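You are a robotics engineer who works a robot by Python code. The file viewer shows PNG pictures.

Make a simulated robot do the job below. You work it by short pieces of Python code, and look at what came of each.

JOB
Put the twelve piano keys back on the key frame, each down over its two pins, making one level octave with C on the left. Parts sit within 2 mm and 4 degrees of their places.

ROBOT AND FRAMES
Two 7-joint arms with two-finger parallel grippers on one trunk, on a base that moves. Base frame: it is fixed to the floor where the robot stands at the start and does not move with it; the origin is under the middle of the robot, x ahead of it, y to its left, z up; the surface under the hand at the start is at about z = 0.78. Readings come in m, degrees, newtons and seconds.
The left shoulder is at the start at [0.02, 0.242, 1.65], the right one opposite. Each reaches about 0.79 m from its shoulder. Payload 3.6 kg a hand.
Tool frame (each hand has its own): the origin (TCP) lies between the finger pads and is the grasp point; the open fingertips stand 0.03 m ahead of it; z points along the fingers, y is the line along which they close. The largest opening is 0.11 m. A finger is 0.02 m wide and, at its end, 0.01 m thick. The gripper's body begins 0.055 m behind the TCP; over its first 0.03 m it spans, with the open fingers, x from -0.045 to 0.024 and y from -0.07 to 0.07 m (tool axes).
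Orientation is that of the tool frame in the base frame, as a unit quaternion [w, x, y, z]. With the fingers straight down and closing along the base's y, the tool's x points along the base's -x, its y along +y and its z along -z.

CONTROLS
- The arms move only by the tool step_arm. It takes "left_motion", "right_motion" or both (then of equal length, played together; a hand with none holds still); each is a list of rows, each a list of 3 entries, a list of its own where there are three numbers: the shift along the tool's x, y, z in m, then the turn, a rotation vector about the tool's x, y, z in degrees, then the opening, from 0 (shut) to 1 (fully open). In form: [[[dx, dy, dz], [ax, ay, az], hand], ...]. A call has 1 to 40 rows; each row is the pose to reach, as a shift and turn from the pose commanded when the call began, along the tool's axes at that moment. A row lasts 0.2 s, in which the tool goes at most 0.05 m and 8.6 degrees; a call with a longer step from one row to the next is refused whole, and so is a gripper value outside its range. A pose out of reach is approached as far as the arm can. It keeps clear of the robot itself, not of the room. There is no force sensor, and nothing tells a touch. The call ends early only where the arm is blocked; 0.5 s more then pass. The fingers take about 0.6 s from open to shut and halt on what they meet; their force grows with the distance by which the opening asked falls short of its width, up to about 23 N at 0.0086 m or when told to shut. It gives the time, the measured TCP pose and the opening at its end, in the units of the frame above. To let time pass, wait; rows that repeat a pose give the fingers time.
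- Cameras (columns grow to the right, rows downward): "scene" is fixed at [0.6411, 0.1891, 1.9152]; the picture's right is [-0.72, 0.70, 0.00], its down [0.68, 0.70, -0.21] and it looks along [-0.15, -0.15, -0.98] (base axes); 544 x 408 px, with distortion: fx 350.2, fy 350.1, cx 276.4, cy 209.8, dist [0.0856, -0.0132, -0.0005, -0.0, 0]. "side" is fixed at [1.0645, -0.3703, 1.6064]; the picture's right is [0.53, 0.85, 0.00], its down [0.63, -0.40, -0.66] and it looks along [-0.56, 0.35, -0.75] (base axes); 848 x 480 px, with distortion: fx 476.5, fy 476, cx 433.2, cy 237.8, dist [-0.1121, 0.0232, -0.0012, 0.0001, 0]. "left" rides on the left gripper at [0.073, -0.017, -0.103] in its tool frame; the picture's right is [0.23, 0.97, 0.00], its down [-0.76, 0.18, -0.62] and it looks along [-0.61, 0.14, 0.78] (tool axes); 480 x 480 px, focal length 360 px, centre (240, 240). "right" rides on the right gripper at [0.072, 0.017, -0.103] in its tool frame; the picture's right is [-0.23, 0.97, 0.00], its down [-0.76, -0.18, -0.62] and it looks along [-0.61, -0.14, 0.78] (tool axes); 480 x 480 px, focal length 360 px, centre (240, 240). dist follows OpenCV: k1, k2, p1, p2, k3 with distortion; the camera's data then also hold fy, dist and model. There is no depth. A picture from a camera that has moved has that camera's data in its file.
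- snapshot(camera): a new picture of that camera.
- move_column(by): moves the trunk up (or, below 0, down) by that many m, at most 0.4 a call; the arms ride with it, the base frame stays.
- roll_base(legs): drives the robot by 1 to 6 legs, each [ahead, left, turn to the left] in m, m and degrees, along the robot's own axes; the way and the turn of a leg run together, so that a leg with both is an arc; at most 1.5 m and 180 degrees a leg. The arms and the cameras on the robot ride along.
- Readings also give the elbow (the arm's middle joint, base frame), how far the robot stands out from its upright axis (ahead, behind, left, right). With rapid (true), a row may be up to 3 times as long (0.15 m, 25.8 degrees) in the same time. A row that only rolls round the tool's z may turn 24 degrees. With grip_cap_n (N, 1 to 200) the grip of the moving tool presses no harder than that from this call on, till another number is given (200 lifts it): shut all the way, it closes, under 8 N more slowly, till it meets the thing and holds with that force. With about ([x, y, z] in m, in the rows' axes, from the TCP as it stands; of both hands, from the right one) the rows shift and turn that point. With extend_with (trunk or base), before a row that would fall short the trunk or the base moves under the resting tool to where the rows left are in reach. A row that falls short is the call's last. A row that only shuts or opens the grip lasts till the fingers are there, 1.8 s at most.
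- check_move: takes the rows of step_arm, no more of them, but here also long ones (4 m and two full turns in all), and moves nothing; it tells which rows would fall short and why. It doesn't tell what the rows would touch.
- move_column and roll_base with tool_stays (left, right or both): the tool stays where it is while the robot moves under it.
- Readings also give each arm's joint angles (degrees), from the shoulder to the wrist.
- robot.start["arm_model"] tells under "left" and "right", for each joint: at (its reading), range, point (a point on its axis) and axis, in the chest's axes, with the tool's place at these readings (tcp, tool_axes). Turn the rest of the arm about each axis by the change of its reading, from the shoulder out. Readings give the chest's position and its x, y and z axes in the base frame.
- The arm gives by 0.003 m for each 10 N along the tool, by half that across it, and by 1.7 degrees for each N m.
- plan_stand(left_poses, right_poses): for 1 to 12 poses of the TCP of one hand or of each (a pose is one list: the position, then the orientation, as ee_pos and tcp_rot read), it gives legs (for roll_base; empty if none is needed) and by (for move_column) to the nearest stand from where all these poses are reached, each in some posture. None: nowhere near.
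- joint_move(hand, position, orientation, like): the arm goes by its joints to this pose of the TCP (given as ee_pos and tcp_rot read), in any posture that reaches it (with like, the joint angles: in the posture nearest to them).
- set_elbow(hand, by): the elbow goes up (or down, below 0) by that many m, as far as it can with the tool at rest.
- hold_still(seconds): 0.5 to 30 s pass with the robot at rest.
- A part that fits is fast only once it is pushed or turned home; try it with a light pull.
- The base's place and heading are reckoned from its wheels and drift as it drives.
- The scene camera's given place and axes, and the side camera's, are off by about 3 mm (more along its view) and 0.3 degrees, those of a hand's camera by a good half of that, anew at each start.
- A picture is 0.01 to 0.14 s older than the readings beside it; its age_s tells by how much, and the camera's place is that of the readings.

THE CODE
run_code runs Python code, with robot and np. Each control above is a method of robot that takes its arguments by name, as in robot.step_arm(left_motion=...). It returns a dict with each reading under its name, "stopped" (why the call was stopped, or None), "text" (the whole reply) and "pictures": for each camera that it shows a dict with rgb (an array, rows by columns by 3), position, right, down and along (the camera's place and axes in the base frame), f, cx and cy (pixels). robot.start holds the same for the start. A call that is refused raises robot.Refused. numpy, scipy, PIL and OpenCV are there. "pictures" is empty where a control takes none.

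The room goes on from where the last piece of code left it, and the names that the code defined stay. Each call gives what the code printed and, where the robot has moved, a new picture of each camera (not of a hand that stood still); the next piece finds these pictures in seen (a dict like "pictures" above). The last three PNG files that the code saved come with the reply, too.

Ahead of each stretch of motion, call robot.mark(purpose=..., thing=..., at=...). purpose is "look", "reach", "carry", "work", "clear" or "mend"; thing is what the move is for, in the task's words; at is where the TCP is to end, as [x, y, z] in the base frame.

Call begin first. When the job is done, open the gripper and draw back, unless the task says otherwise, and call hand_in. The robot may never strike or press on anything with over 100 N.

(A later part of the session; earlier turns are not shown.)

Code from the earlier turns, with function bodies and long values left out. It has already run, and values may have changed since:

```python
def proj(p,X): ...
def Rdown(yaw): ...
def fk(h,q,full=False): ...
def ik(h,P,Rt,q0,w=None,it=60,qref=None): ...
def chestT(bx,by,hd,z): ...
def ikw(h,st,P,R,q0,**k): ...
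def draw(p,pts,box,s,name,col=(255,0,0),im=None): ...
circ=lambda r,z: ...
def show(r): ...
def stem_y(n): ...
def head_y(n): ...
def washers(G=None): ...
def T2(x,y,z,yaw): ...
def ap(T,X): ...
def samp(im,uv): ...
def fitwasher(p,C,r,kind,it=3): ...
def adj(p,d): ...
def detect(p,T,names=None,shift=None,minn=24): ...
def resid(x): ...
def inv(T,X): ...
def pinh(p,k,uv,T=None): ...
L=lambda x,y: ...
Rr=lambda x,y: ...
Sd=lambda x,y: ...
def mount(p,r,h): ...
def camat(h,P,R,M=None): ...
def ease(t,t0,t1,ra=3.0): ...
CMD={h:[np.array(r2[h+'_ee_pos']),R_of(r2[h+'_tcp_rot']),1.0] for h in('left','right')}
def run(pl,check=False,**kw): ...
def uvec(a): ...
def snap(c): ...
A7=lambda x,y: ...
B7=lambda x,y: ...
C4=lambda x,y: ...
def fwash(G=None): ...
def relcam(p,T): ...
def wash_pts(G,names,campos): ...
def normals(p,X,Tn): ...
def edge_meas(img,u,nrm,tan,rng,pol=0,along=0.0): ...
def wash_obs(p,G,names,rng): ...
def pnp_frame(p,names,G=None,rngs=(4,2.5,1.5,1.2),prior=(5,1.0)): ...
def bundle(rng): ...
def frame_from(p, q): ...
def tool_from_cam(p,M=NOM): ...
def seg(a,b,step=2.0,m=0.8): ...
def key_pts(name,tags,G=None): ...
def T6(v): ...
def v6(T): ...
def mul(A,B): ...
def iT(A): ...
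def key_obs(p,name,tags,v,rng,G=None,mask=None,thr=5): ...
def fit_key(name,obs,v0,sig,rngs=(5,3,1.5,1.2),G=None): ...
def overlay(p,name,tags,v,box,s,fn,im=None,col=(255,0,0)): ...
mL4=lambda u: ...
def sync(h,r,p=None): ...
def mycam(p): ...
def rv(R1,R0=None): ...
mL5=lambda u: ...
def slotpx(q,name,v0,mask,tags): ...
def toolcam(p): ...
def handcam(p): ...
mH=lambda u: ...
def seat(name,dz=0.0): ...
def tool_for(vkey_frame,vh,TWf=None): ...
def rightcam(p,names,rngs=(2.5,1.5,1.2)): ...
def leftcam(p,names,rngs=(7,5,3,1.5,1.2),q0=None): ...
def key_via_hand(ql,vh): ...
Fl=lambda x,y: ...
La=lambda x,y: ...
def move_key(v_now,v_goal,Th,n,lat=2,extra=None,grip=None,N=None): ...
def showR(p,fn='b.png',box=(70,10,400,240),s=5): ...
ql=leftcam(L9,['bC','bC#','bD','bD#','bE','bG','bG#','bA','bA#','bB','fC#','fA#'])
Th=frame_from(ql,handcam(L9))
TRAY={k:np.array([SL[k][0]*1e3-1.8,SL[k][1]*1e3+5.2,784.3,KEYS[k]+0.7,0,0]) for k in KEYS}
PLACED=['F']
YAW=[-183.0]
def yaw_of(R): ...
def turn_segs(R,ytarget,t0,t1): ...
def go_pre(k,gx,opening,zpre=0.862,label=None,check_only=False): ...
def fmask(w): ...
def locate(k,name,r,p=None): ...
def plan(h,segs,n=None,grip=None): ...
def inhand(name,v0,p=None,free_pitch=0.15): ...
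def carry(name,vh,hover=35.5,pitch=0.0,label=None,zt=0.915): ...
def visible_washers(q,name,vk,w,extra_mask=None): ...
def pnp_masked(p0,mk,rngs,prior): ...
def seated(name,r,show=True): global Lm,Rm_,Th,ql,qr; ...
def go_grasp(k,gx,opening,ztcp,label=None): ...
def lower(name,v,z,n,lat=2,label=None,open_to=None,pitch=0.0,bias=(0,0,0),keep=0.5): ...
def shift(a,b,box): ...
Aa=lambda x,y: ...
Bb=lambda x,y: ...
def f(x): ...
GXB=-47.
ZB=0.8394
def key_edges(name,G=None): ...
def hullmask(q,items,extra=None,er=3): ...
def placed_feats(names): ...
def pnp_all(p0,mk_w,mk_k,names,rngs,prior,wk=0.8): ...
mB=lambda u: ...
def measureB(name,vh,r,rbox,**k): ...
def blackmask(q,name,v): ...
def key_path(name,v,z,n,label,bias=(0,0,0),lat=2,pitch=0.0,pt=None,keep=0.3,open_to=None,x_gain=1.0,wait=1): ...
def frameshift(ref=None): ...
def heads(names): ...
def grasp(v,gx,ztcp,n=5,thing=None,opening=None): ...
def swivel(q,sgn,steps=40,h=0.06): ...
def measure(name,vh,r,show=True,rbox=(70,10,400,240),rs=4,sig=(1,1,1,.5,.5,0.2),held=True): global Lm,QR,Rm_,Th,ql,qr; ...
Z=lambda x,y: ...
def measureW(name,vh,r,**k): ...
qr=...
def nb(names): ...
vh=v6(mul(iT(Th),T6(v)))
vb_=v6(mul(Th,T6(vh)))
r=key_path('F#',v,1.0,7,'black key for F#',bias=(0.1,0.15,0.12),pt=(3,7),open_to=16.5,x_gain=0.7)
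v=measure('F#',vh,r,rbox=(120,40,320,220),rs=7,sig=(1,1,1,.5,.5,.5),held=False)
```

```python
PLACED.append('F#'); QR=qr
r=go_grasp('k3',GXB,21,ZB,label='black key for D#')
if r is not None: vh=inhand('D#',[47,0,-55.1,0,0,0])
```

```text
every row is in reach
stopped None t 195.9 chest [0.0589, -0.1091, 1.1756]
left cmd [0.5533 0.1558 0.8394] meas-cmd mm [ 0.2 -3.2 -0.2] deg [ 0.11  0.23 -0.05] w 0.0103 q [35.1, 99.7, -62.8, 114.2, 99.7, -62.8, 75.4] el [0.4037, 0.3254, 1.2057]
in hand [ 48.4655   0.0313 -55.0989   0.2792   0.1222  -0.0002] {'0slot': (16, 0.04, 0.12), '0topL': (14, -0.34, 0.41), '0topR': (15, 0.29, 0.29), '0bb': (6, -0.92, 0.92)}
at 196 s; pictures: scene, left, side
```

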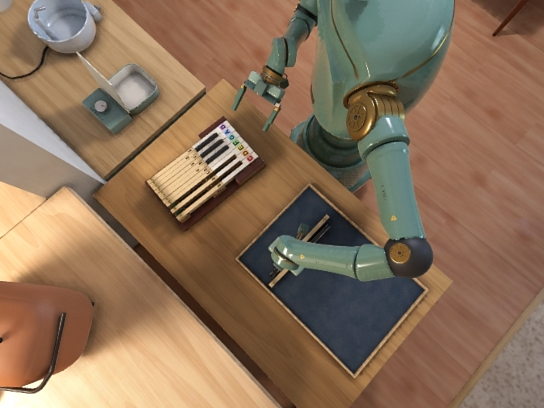

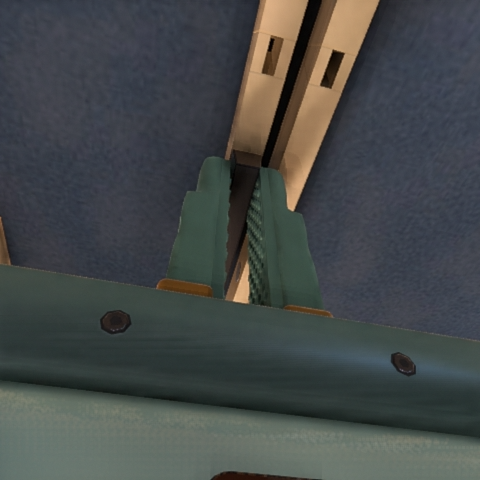

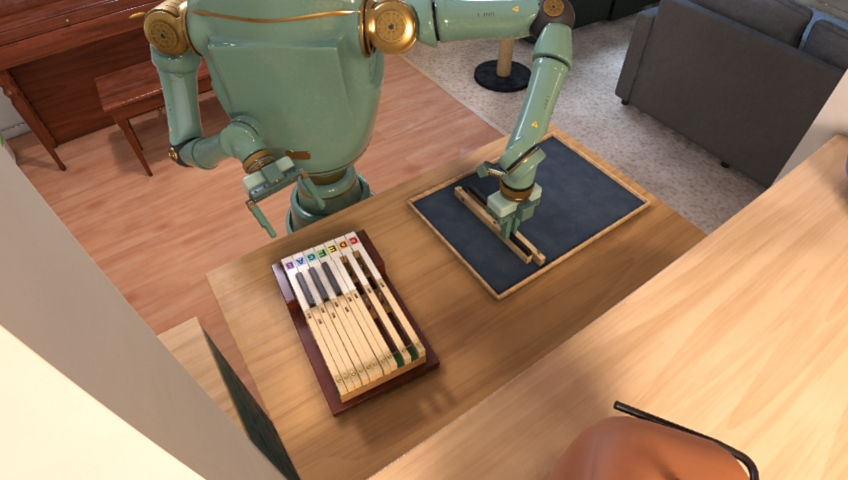

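```python
p=snap('left'); q=mycam(p)
vv,info=fit_key('C#',[(q,['slot','topL','topR'],fmask(r['left_width']*1e3))],TRAY['k4'],[5,5,0.01,0.5,.01,.01],rngs=(5,3,1.5,1.2)); print(vv,np.round(vv-TRAY['k4'],2),info)
k4b=vv.copy()
r=carry('D#',vh,hover=37,pitch=-2.5,label='black key for D#',zt=0.932)
if r is not None:
    vh=inhand('D#',vh)
    v=measure('D#',vh,r,rbox=(190,40,390,220),rs=7,sig=(1,1,1.5,.5,1.0,2.0))
    nb(['D','E'])
```

```text
[503.2451 174.5776 784.3018   2.059   -0.0002   0.0002] [-1.7   0.01  0.    0.08 -0.    0.  ] {'0slot': (16, 0.05, 0.22), '0topL': (22, -0.26, 0.26), '0topR': (17, 0.37, 0.37)}
every row is in reach
stopped None t 202.4 chest [0.059, -0.1094, 1.1754]
left cmd [ 0.5186 -0.1974  0.9147] meas-cmd mm [ 0.9 -1.3 -2.4] deg [0.14 0.11 0.01] w 0.0103 q [61.3, 37.0, -53.5, 106.4, 113.3, -137.6, -40.1] el [0.4933, 0.0795, 1.0265]
in hand [ 48.3044   0.1282 -55.098   -0.2438   0.2556  -0.0003] {'0slot': (16, 0.11, 0.14), '0topL': (15, -0.2, 0.2), '0topR': (16, 0.4, 0.54), '0bb': (6, -0.2, 0.2)}
left pnp [ 0.6   2.18 -0.85 -0.31 -0.2   0.02] (31, 282) {'F:slot': -0.02, 'F:end': 0.75, 'A:slot': -0.22, 'A:end': -0.37, 'B:slot': 0.23, 'B:end': -0.2, 'B:wR': -0.23, 'A#:slot': 0.17, 'A#:end': 0.04, 'G:slot': 0.2, 'G:end': -0.1, 'G#:slot': 0.16, 'G#:end': 0.08, 'E:slot': -0.24, 'E:end': -0.27, 'D:slot': -0.31, 'D:end': 0.23, 'D:wL': -0.24, 'C:slot': 0.23, 'C:end': -0.1, 'C:wL': 0.19, 'C:wR': -0.12, 'F#:slot': -0.14, 'F#:end': -0.11}
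right pnp [ 0.14  0.05  0.04 -0.01  0.01 -0.02] (137, 0.09)
by hand [ 0.98  1.44 36.17 -0.49 -2.57 -0.28]
joint   [ 0.64  1.5  35.76 -0.3  -1.65  0.02] {'0slot': (16, 0.01, 0.16), '0bb': (6, -0.04, 0.06), '1fvL': (10, -0.15, 0.23), '1fvR': (9, 0.19, 0.25), '1fb': (6, -0.25, 0.34), '1ft': (6, 0.17, 0.17)}
front pin offset [ 0.68  2.03 32.88]
{'mug': [0.32, 0.3], 'letter': [0.96, 1.98], 'cheekL': [3.29, -1.26], 'cheekR': [1.12, 1.69]}
D [ 0.23 -0.36 -0.   -0.32  0.    0.01] y at -100,20,165: [np.float64(0.19), np.float64(-0.47), np.float64(-1.27)]
E [-0.33 -0.25 -0.   -0.14 -0.    0.02] y at -100,20,165: [np.float64(-0.0), np.float64(-0.29), np.float64(-0.64)]
at 202 s; pictures: scene, left, side, a.png, b.png
```

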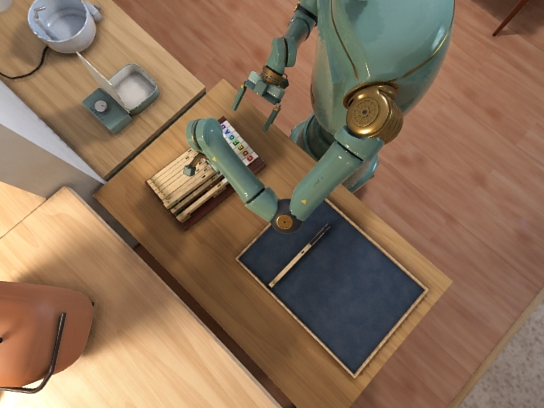

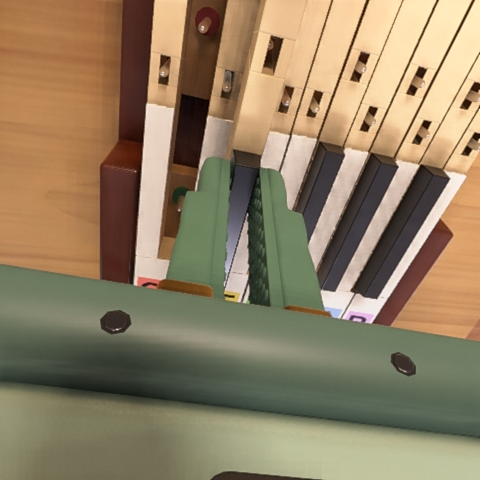

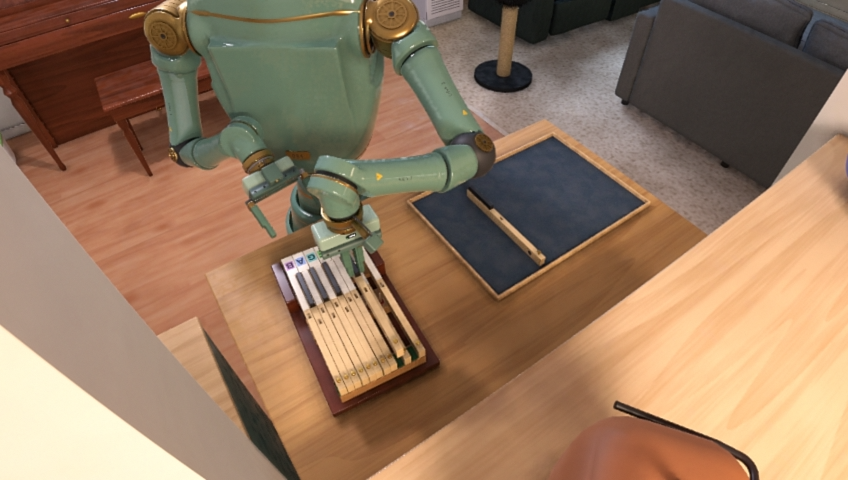

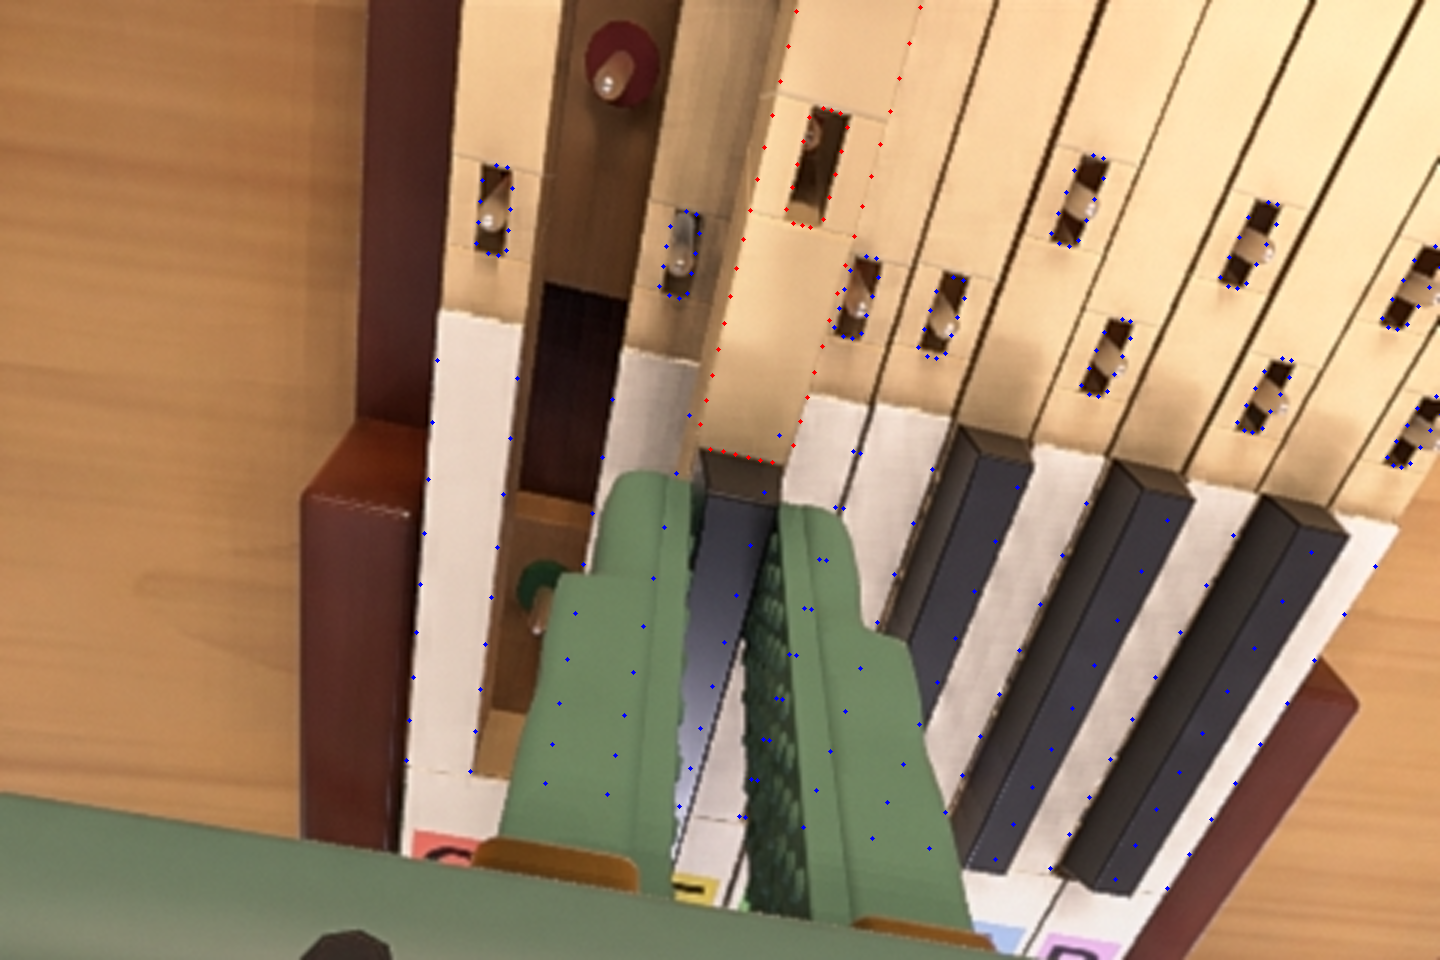

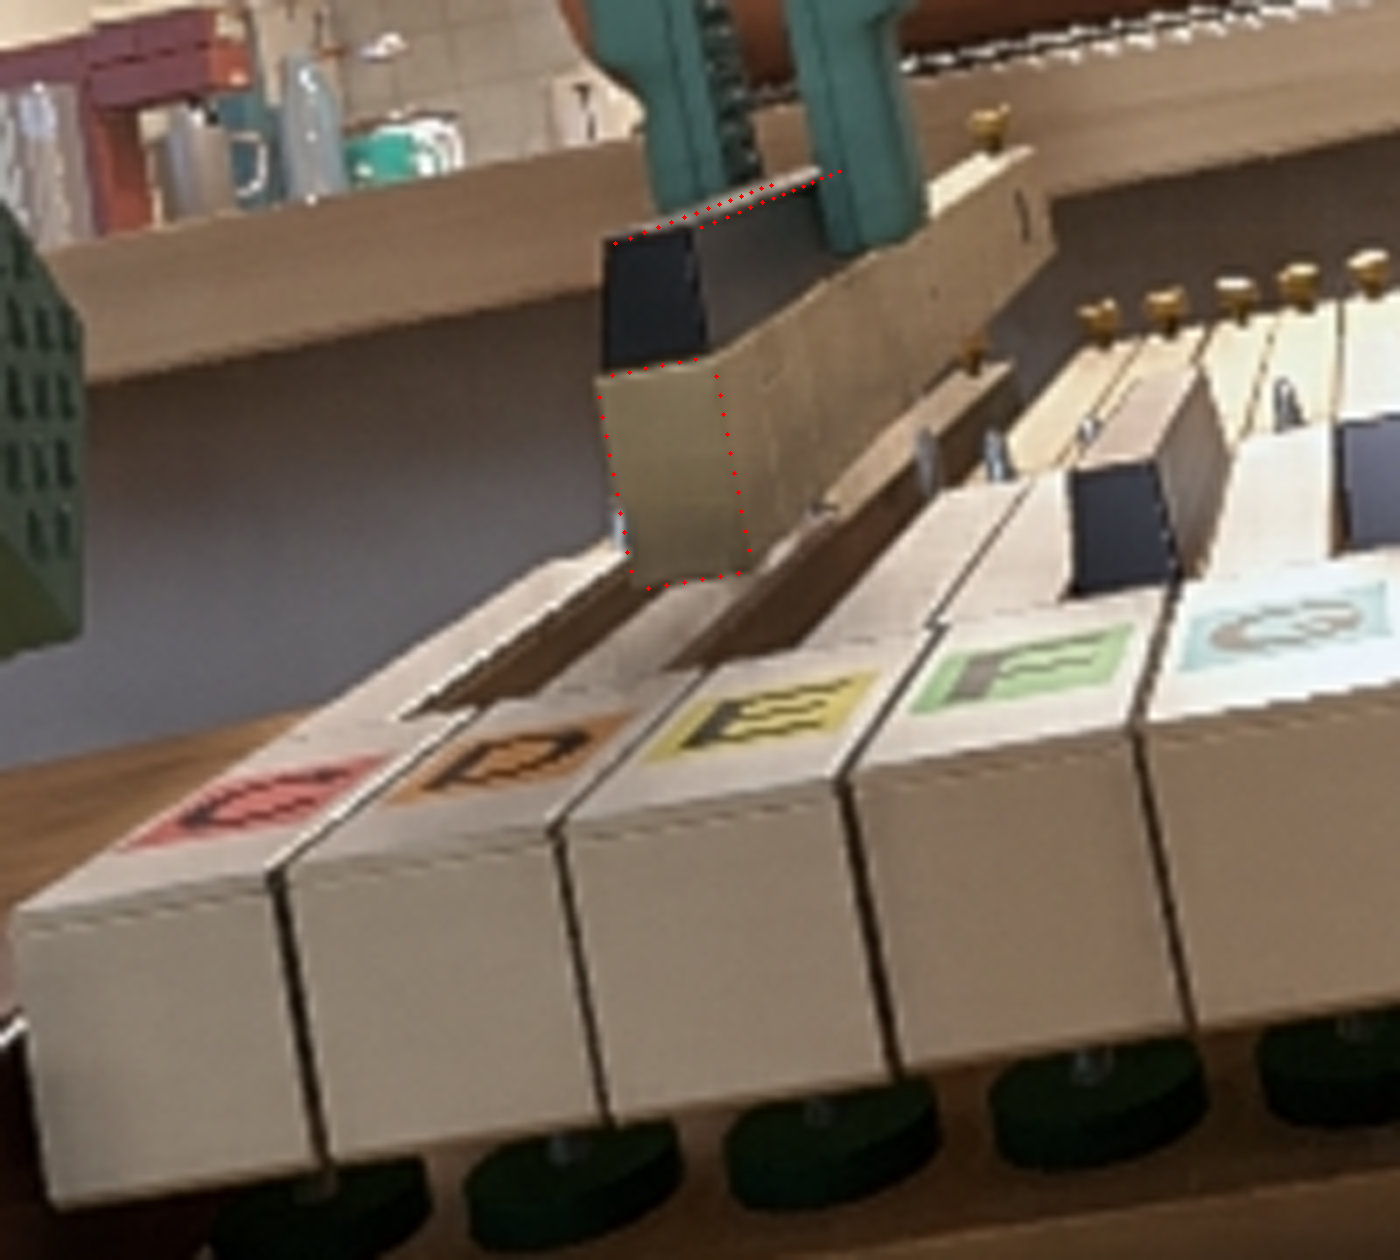

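```python
def rpx(u,box=(190,40,390,220),s=7):
    W=(box[2]-box[0])*s; H=(box[3]-box[1])*s
    return np.array([box[0]+(W-1-u[0]+0.5)/s-0.5, box[1]+(H-1-u[1]+0.5)/s-0.5])
vb_=v6(mul(Th,T6(vh)))
obs=rpx((1032,148))
for nm_,vv in (('joint',v),('hand',vb_)):
    print(nm_,proj(qr,ap(T6(vv),[0.145,-0.00622,0.0218])),obs)
# seated reference: rear corner of D
print(proj(qr,ap(T6(seat('D')),[0.165,-0.00622,0.0218])),rpx((1008,363)))
```

```text
joint [241.5891 196.8171] [242.     198.2857]
hand [241.6788 198.7517] [242.     198.2857]
[245.1017 167.71  ] [245.4286 167.5714]
at 202 s; pictures: none, as the robot has not moved
```

```python
def refit(name,v,pitch,roll_sig=1.0):
    v0=v.copy(); v0[2]+=-np.radians(pitch-v[4])*100; v0[4]=pitch
    vv,info=fit_key(name,[(ql,['slot','bb'],mB),(qr,['fvL','fvR','ft','fb'],blackmask(qr,name,v0))],v0,(1,1,1.5,.5,0.03,roll_sig),rngs=(3,1.5,1.2))
    print('refit',np.round(vv-seat(name),2),info,'rear',proj(qr,ap(T6(vv),[0.145,-0.00622,0.0218]))); return vv
v=refit('D#',v,-2.18)
vh=v6(mul(iT(Th),T6(v)))
r=key_path('D#',v,22,6,'black key for D#',bias=(0.2,-0.2,-0.18),lat=3,pitch=-2.3,keep=0.1)
v=measure('D#',vh,r,rbox=(190,40,390,220),rs=7,sig=(1,1,1,.5,.2,.3))
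```

```text
refit [ 1.05  1.66 36.79 -0.29 -2.17  0.12] {'0slot': (16, -0.03, 0.16), '0bb': (6, 0.07, 0.07), '1fvL': (10, -0.15, 0.22), '1fvR': (9, 0.2, 0.26), '1fb': (6, -0.23, 0.33), '1ft': (6, 0.27, 0.27)} rear [241.9985 198.4009]
change [ -0.85  -1.86 -14.79   0.11  -0.13  -0.11]
stopped None t 204.1 chest [0.0591, -0.1093, 1.1754]
left cmd [ 0.5175 -0.1992  0.8998] meas-cmd mm [-0.7 -2.  -1.3] deg [ 0.37  0.23 -0.09] w 0.0103 q [59.0, 36.0, -53.0, 105.8, 109.8, -136.3, -41.8] el [0.4865, 0.0791, 1.0143]
left pnp [ 0.48  1.04 -0.59 -0.05  0.08 -0.02] (39, 255) {'F:slot': -0.04, 'F:end': 0.68, 'A:slot': 0.02, 'A:end': -0.35, 'B:wR': -0.18, 'G:slot': 0.15, 'G:end': -0.07, 'G#:slot': 0.26, 'G#:end': 0.15, 'E:slot': -0.23, 'E:end': -0.25, 'D:slot': -0.36, 'D:end': 0.26, 'D:wL': -0.26, 'C:slot': 0.21, 'C:end': -0.08, 'C:wL': 0.19, 'C:wR': -0.08, 'F#:slot': -0.12, 'F#:end': -0.08}
right pnp [ 0.12  0.13  0.02 -0.01  0.01 -0.01] (138, 0.1)
by hand [-0.73 -0.55 22.26 -0.22 -2.02  0.27]
joint   [-0.89 -0.56 21.8  -0.3  -1.93  0.28] {'0slot': (16, 0.01, 0.23), '0bb': (6, 0.03, 0.07), '1fvL': (7, -0.0, 0.1), '1fvR': (5, -0.53, 0.68), '1ft': (6, 0.02, 0.1)}
front pin offset [-0.83 -0.04 18.44]
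{'mug': [0.24, 0.4], 'letter': [0.78, 2.06], 'cheekL': [3.13, -0.98], 'cheekR': [0.82, 1.76]}
at 204 s; pictures: scene, left, side, a.png, b.png
```

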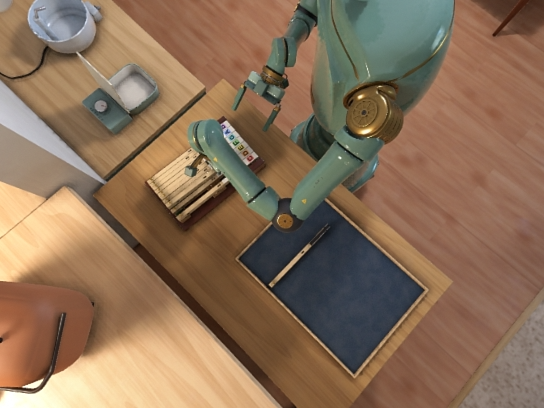

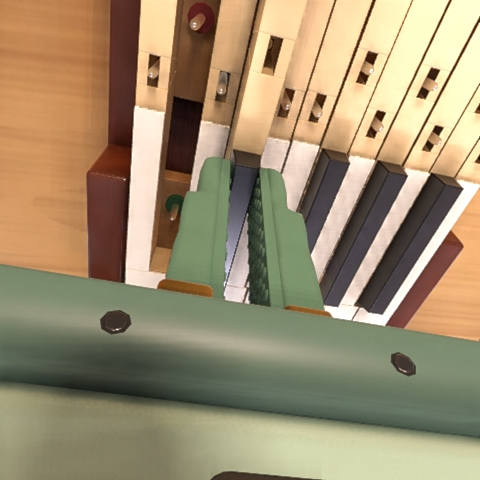

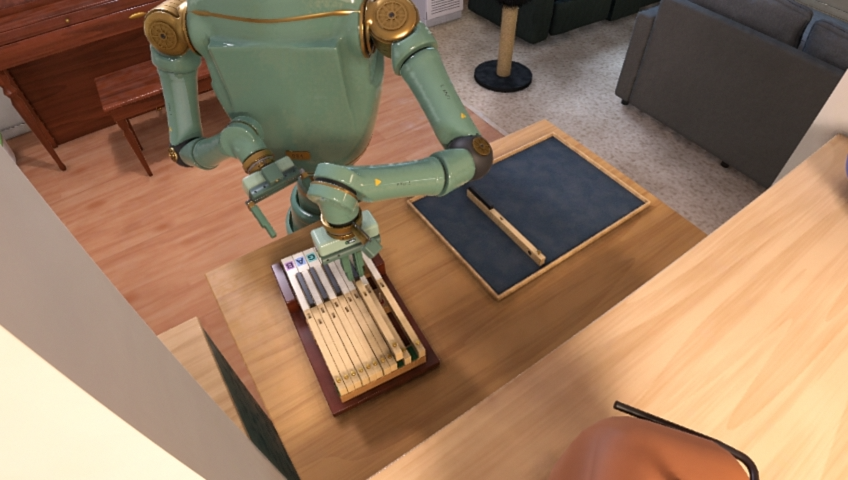

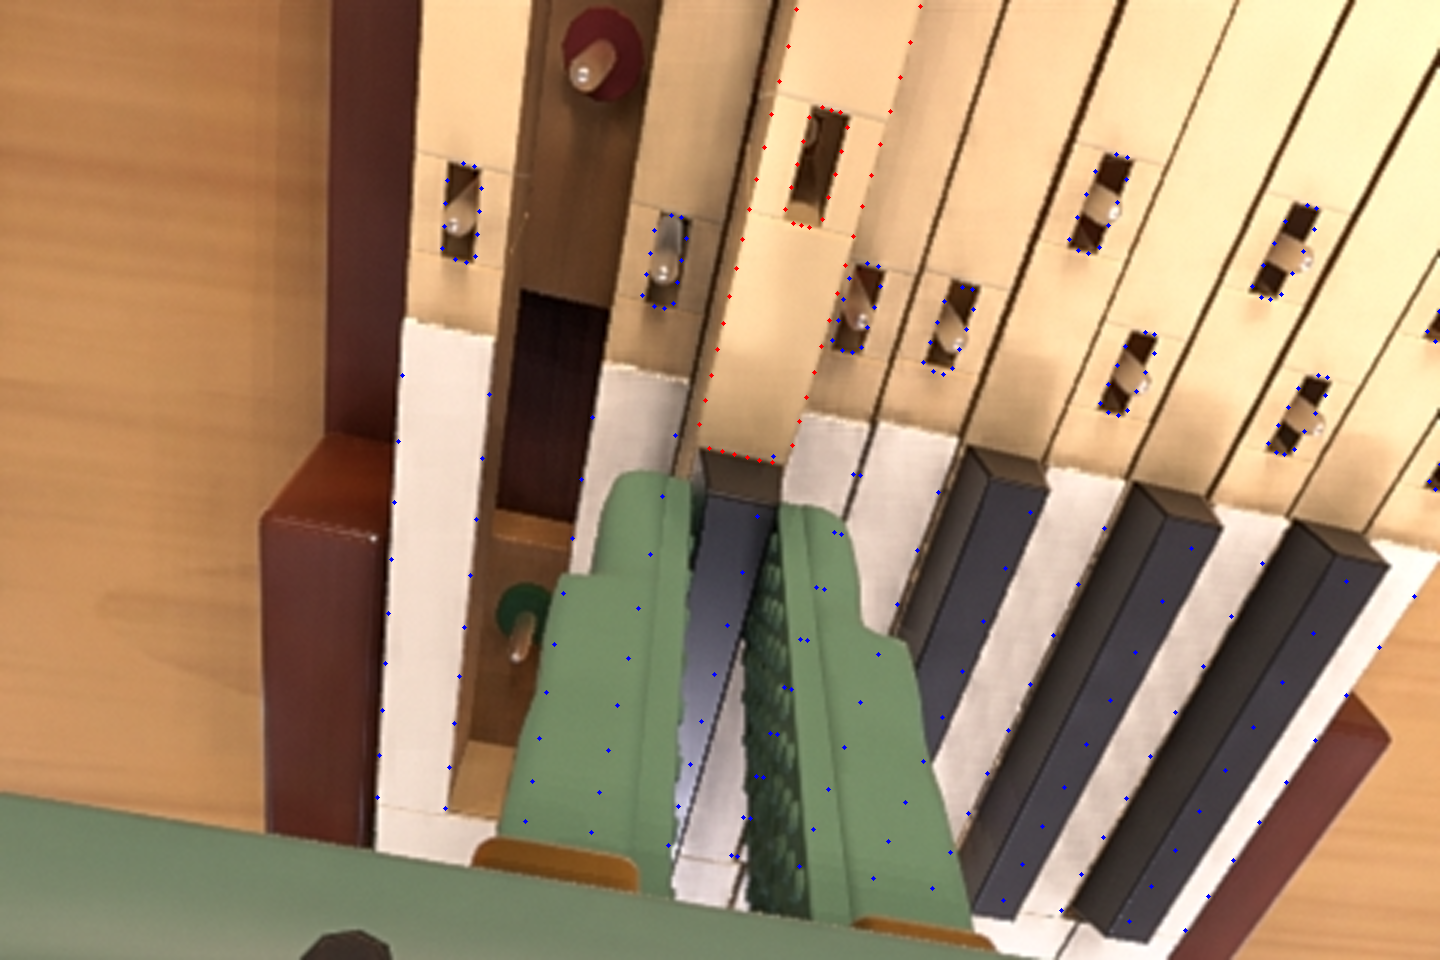

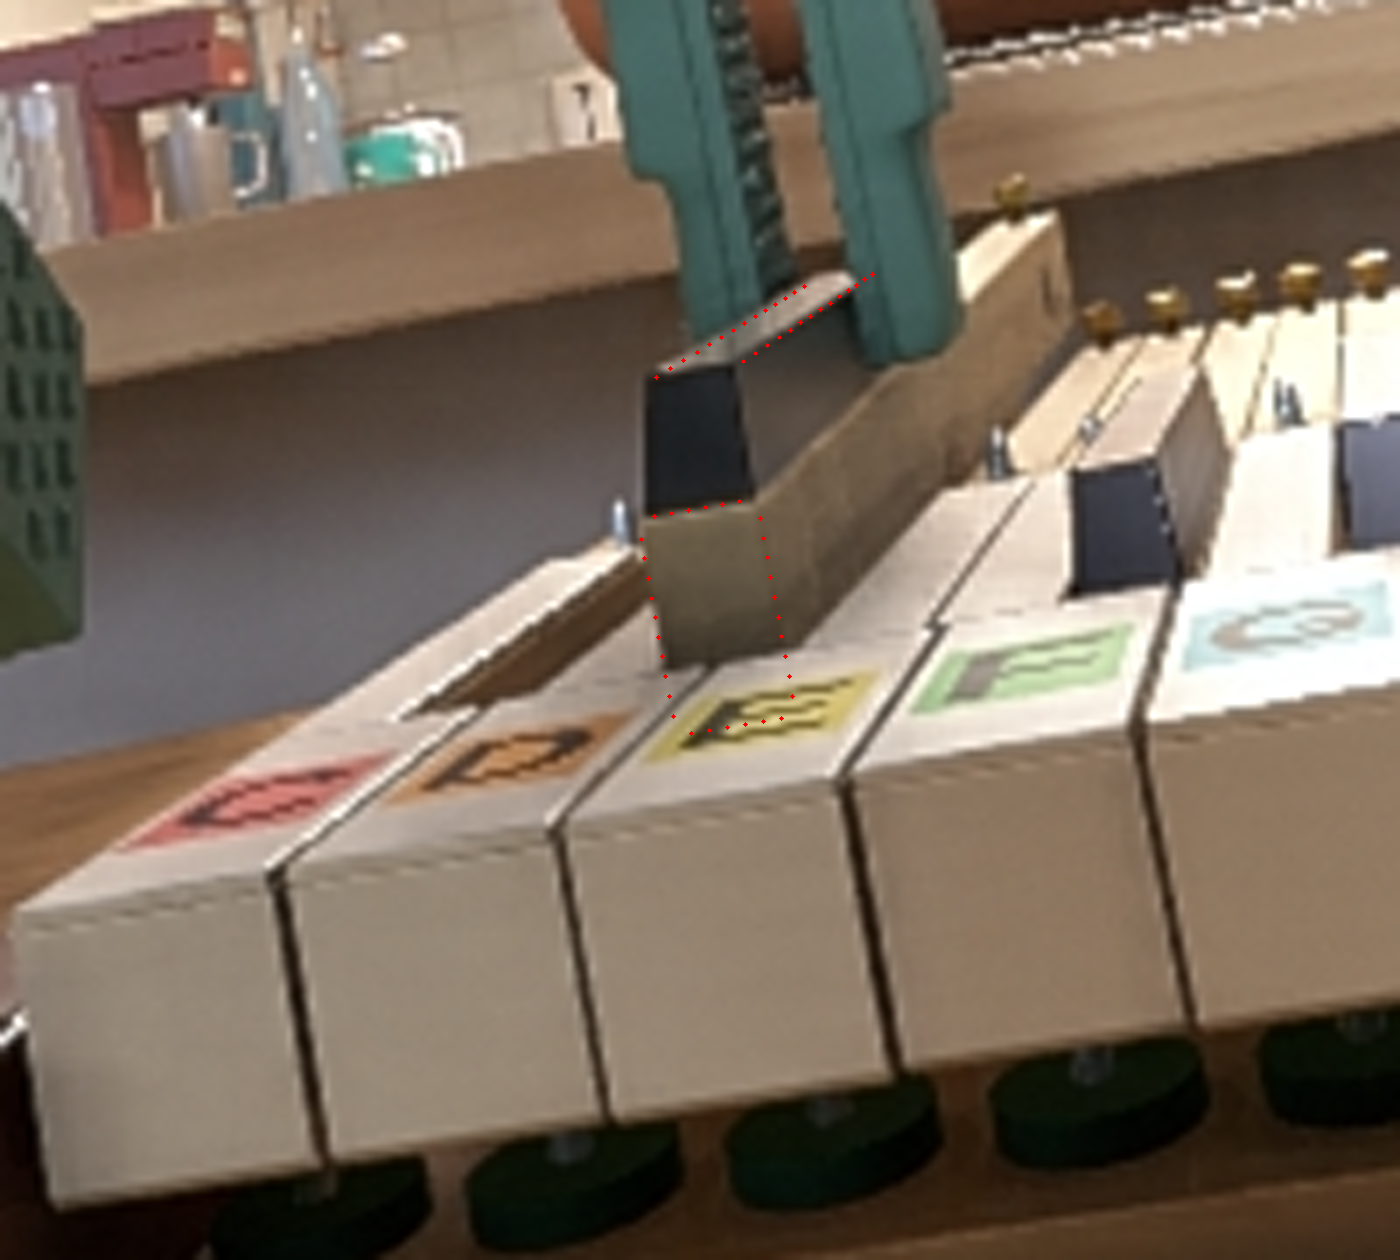

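```python
vb_=v6(mul(Th,T6(vh))); v=0.5*(v+vb_); print(np.round(v-seat('D#'),2))
r=key_path('D#',v,1.0,7,'black key for D#',bias=(0.1,-0.3,-0.2),pt=(3,7),open_to=16.5,x_gain=0.7)
v=measure('D#',vh,r,rbox=(190,40,390,220),rs=7,sig=(1,1,1,.5,.5,.5),held=False)
heads(['C','D','E','F','G','A','B'])
```

```text
[-0.81 -0.55 22.03 -0.26 -1.97  0.28]
change [  0.64   0.25 -21.03   0.06   1.97  -0.19]
stopped None t 206.1 chest [0.0588, -0.1093, 1.1754]
left cmd [ 0.5201 -0.199   0.8805] meas-cmd mm [-0.7 -1.9 -1.6] deg [ 0.39  0.31 -0.15] w 0.0162 q [56.1, 35.0, -51.4, 102.9, 107.0, -133.8, -46.3] el [0.4832, 0.0768, 1.0009]
left pnp [-0.63  1.29 -1.31 -0.16 -0.12  0.02] (23, 231) {'F:slot': 0.01, 'F:end': 0.64, 'A:slot': 0.01, 'A:end': -0.3, 'B:wR': -0.16, 'G:slot': 0.19, 'G:end': -0.07, 'G#:slot': 0.26, 'G#:end': 0.13, 'E:slot': -0.14, 'E:end': -0.26, 'D:slot': -0.2, 'D:end': 0.12, 'C:slot': 0.18, 'C:end': -0.09, 'C:wL': 0.03, 'C:wR': -0.14, 'F#:slot': -0.12, 'F#:end': -0.11}
right pnp [-0.1   0.06  0.09 -0.    0.01 -0.01] (138, 0.09)
joint   [-0.81  0.03 -0.27 -0.06  0.79 -0.54] {'0slot': (16, -0.1, 0.14), '0topL': (14, -0.12, 0.12), '0topR': (15, 0.24, 0.24), '0bb': (6, 0.09, 0.09), '1btL': (14, 0.03, 0.08), '1btR': (14, 0.0, 0.11)}
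front pin offset [-0.8   0.13  1.1 ]
{'mug': [0.24, 0.28], 'letter': [0.88, 2.16], 'cheekL': [11.67, -6.34], 'cheekR': [1.08, 1.75]}
head fronts {'C': [-0.16, -0.03, 0.45], 'D': [-0.3, -0.54, -0.39], 'E': [-0.62, 0.16, -0.29], 'F': [-0.13, -0.19, 0.67], 'G': [-0.32, -0.31, 0.38], 'A': [-0.35, -0.58, 0.27], 'B': [-0.15, -0.5, 0.3]}
at 206 s; pictures: scene, left, side, a.png, b.png
```

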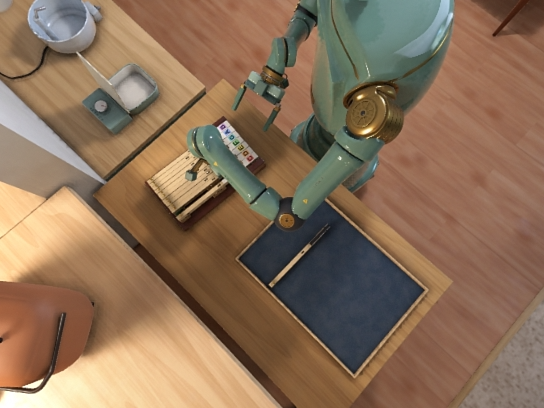

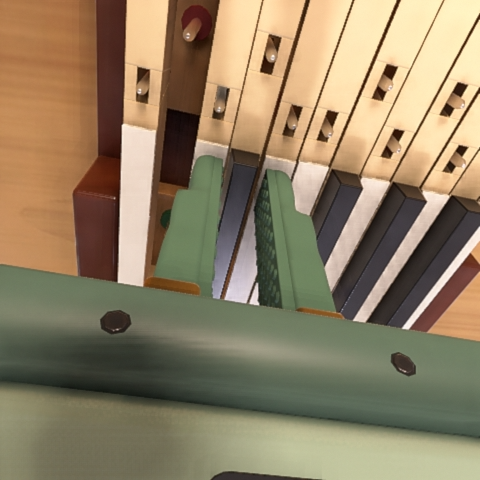

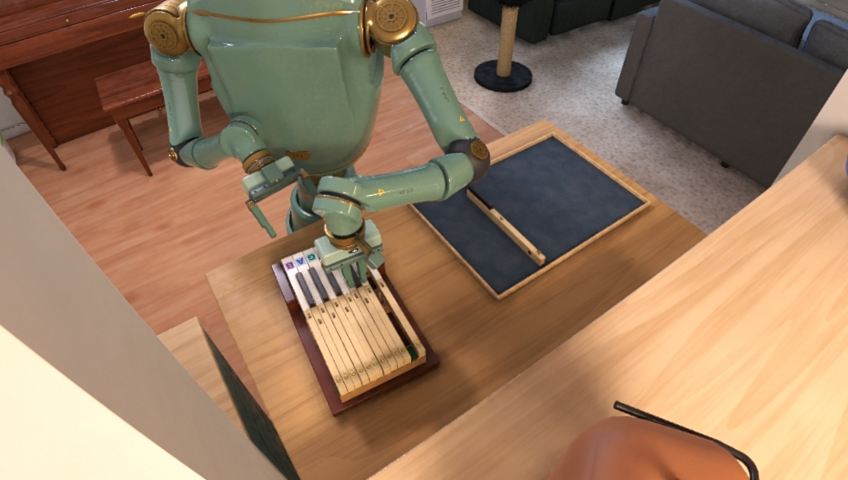

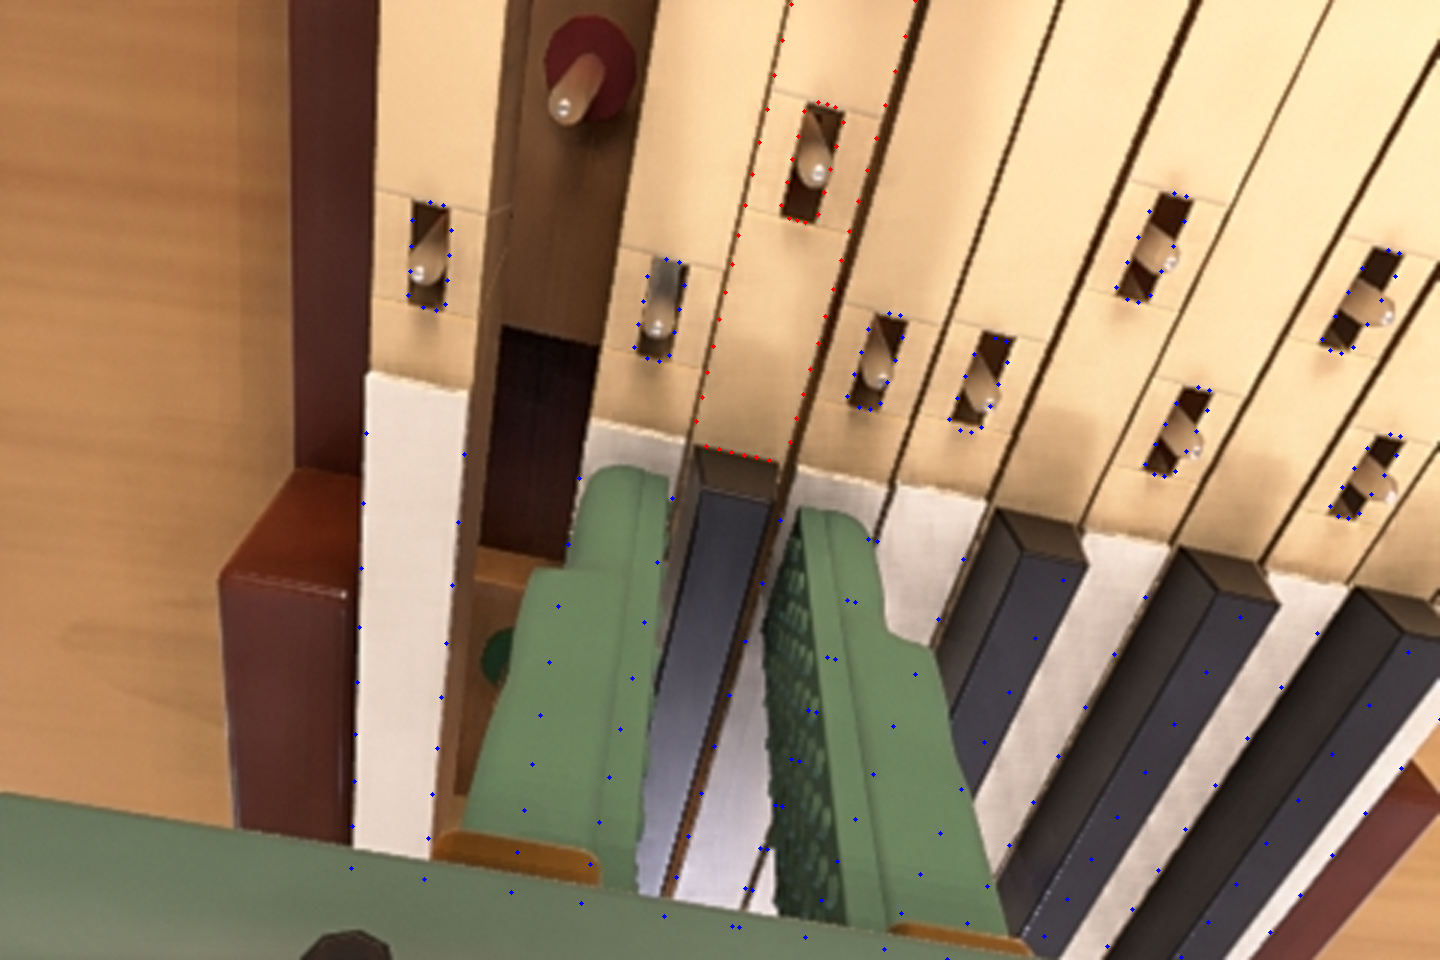

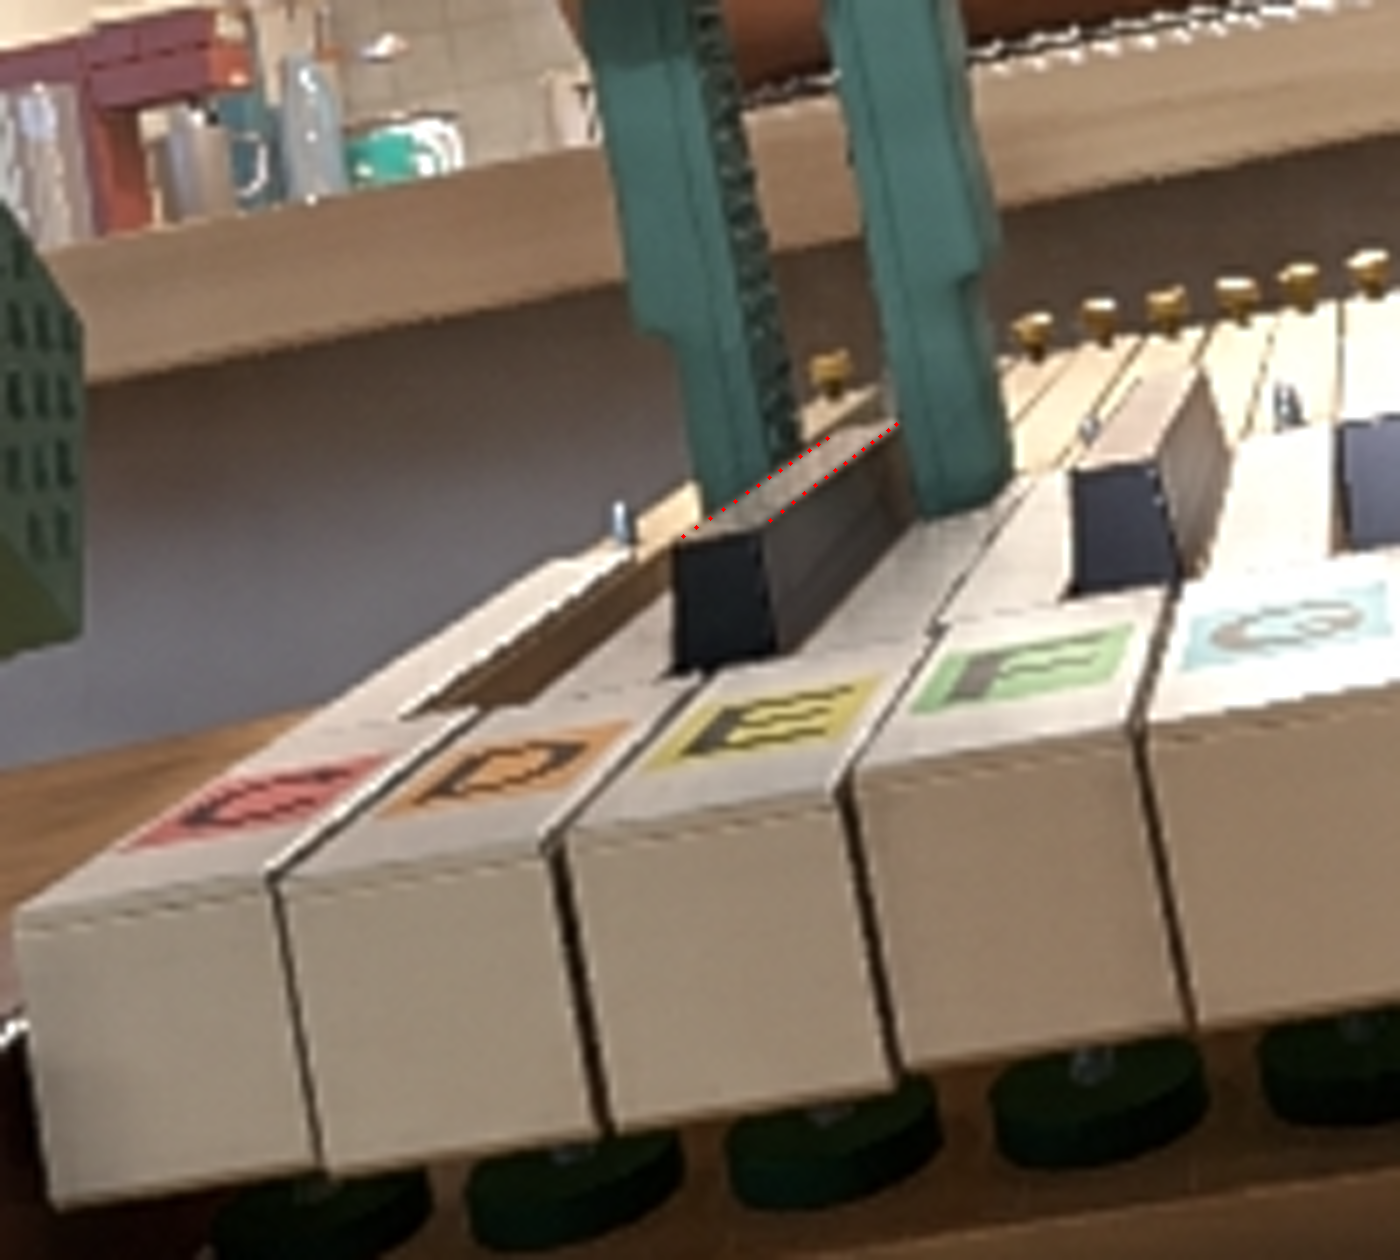

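```python
PLACED.append('D#'); QR=qr
TRAY['k4']=0.4*TRAY['k4']+0.6*k4b
vk_=TRAY['k4']; P=ap(T6(vk_),[GXB*1e-3,0,0]); P[2]=ZB+0.0003; y=vk_[3]-180; R=Rdown(y); d=P-CMD['left'][0]
zt=0.915; up_=zt-CMD['left'][0][2]; m=16; t0=3; N=t0+m+5
ts,_=turn_segs(R,y,t0,t0+m)
segs=[(0,5,[0,0,up_],None,2),(t0,t0+m,d*[1,1,0],None,6),(t0+m-4,N,[0,0,d[2]-up_],None,4)]+ts
pl=dict(left=plan('left',segs,N+1,grip=[(6,10,22/110),(N,N+1,0.0)]))
for p_,R_,g_ in pl['left'][1]: print(np.round(p_,3),round(yaw_of(R_),1),round(g_,2))
if 'every row' in run(pl,check=True)['text']:
    robot.mark(purpose='reach',thing='black key for C#',at=[float(a) for a in P])
    r=run(pl); YAW[0]=y
    vh=inhand('C#',[47,0,-55.4,0,0,0])
    Rm_=snap('right'); qr=dict(QR); qr['rgb']=Rm_['rgb']; heads(['C','D','E','F','G','A','B'])
    showR(Rm_,'b.png',(70,40,400,240),4)
```

```text
[ 0.52  -0.199  0.883] 176.8 0.15
[ 0.52  -0.199  0.892] 176.8 0.15
[ 0.52  -0.199  0.903] 176.8 0.15
[ 0.52  -0.198  0.913] 176.9 0.15
[ 0.519 -0.193  0.915] 177.1 0.15
[ 0.517 -0.179  0.915] 177.4 0.15
[ 0.513 -0.155  0.915] 177.8 0.16
[ 0.507 -0.124  0.915] 178.2 0.17
[ 0.501 -0.087  0.915] 178.6 0.19
[ 0.495 -0.05   0.915] 179.0 0.2
[ 0.489 -0.013  0.915] 179.4 0.2
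[0.482 0.024 0.915] 179.8 0.2
[0.476 0.061 0.915] -179.8 0.2
[0.47  0.098 0.915] -179.4 0.2
[0.464 0.129 0.915] -179.0 0.2
[0.46  0.153 0.914] -178.6 0.2
[0.458 0.166 0.91 ] -178.2 0.2
[0.457 0.172 0.899] -178.0 0.2
[0.457 0.173 0.885] -178.0 0.2
[0.457 0.173 0.87 ] -178.0 0.2
[0.457 0.173 0.856] -178.0 0.2
[0.457 0.173 0.845] -178.0 0.2
[0.457 0.173 0.84 ] -178.0 0.2
[0.457 0.173 0.84 ] -178.0 0.2
[0.457 0.173 0.84 ] -178.0 0.0
every row is in reach
stopped None t 211.6 chest [0.0571, -0.1094, 1.1783]
left cmd [0.457  0.1729 0.8397] meas-cmd mm [-1.2 -1.   0.2] deg [0.34 0.01 0.03] w 0.01 q [26.7, 111.2, -70.9, 132.3, 79.0, -45.5, -93.2] el [0.3788, 0.3297, 1.2606]
in hand [ 46.0647  -0.2353 -55.399   -0.2842   0.116   -0.0002] {'0slot': (16, 0.04, 0.25), '0topL': (15, -0.23, 0.23), '0topR': (15, 0.38, 0.38), '0bb': (6, -0.14, 0.14)}
head fronts {'C': [-0.16, -0.15, 0.34], 'D': [-0.23, -0.52, 0.52], 'E': [-0.47, 0.17, 0.45], 'F': [-0.17, -0.34, 0.61], 'G': [-0.37, -0.53, 0.33], 'A': [-0.36, -0.72, 0.22], 'B': [0.01, 0.27, 0.19]}
at 212 s; pictures: scene, left, side, b.png
```

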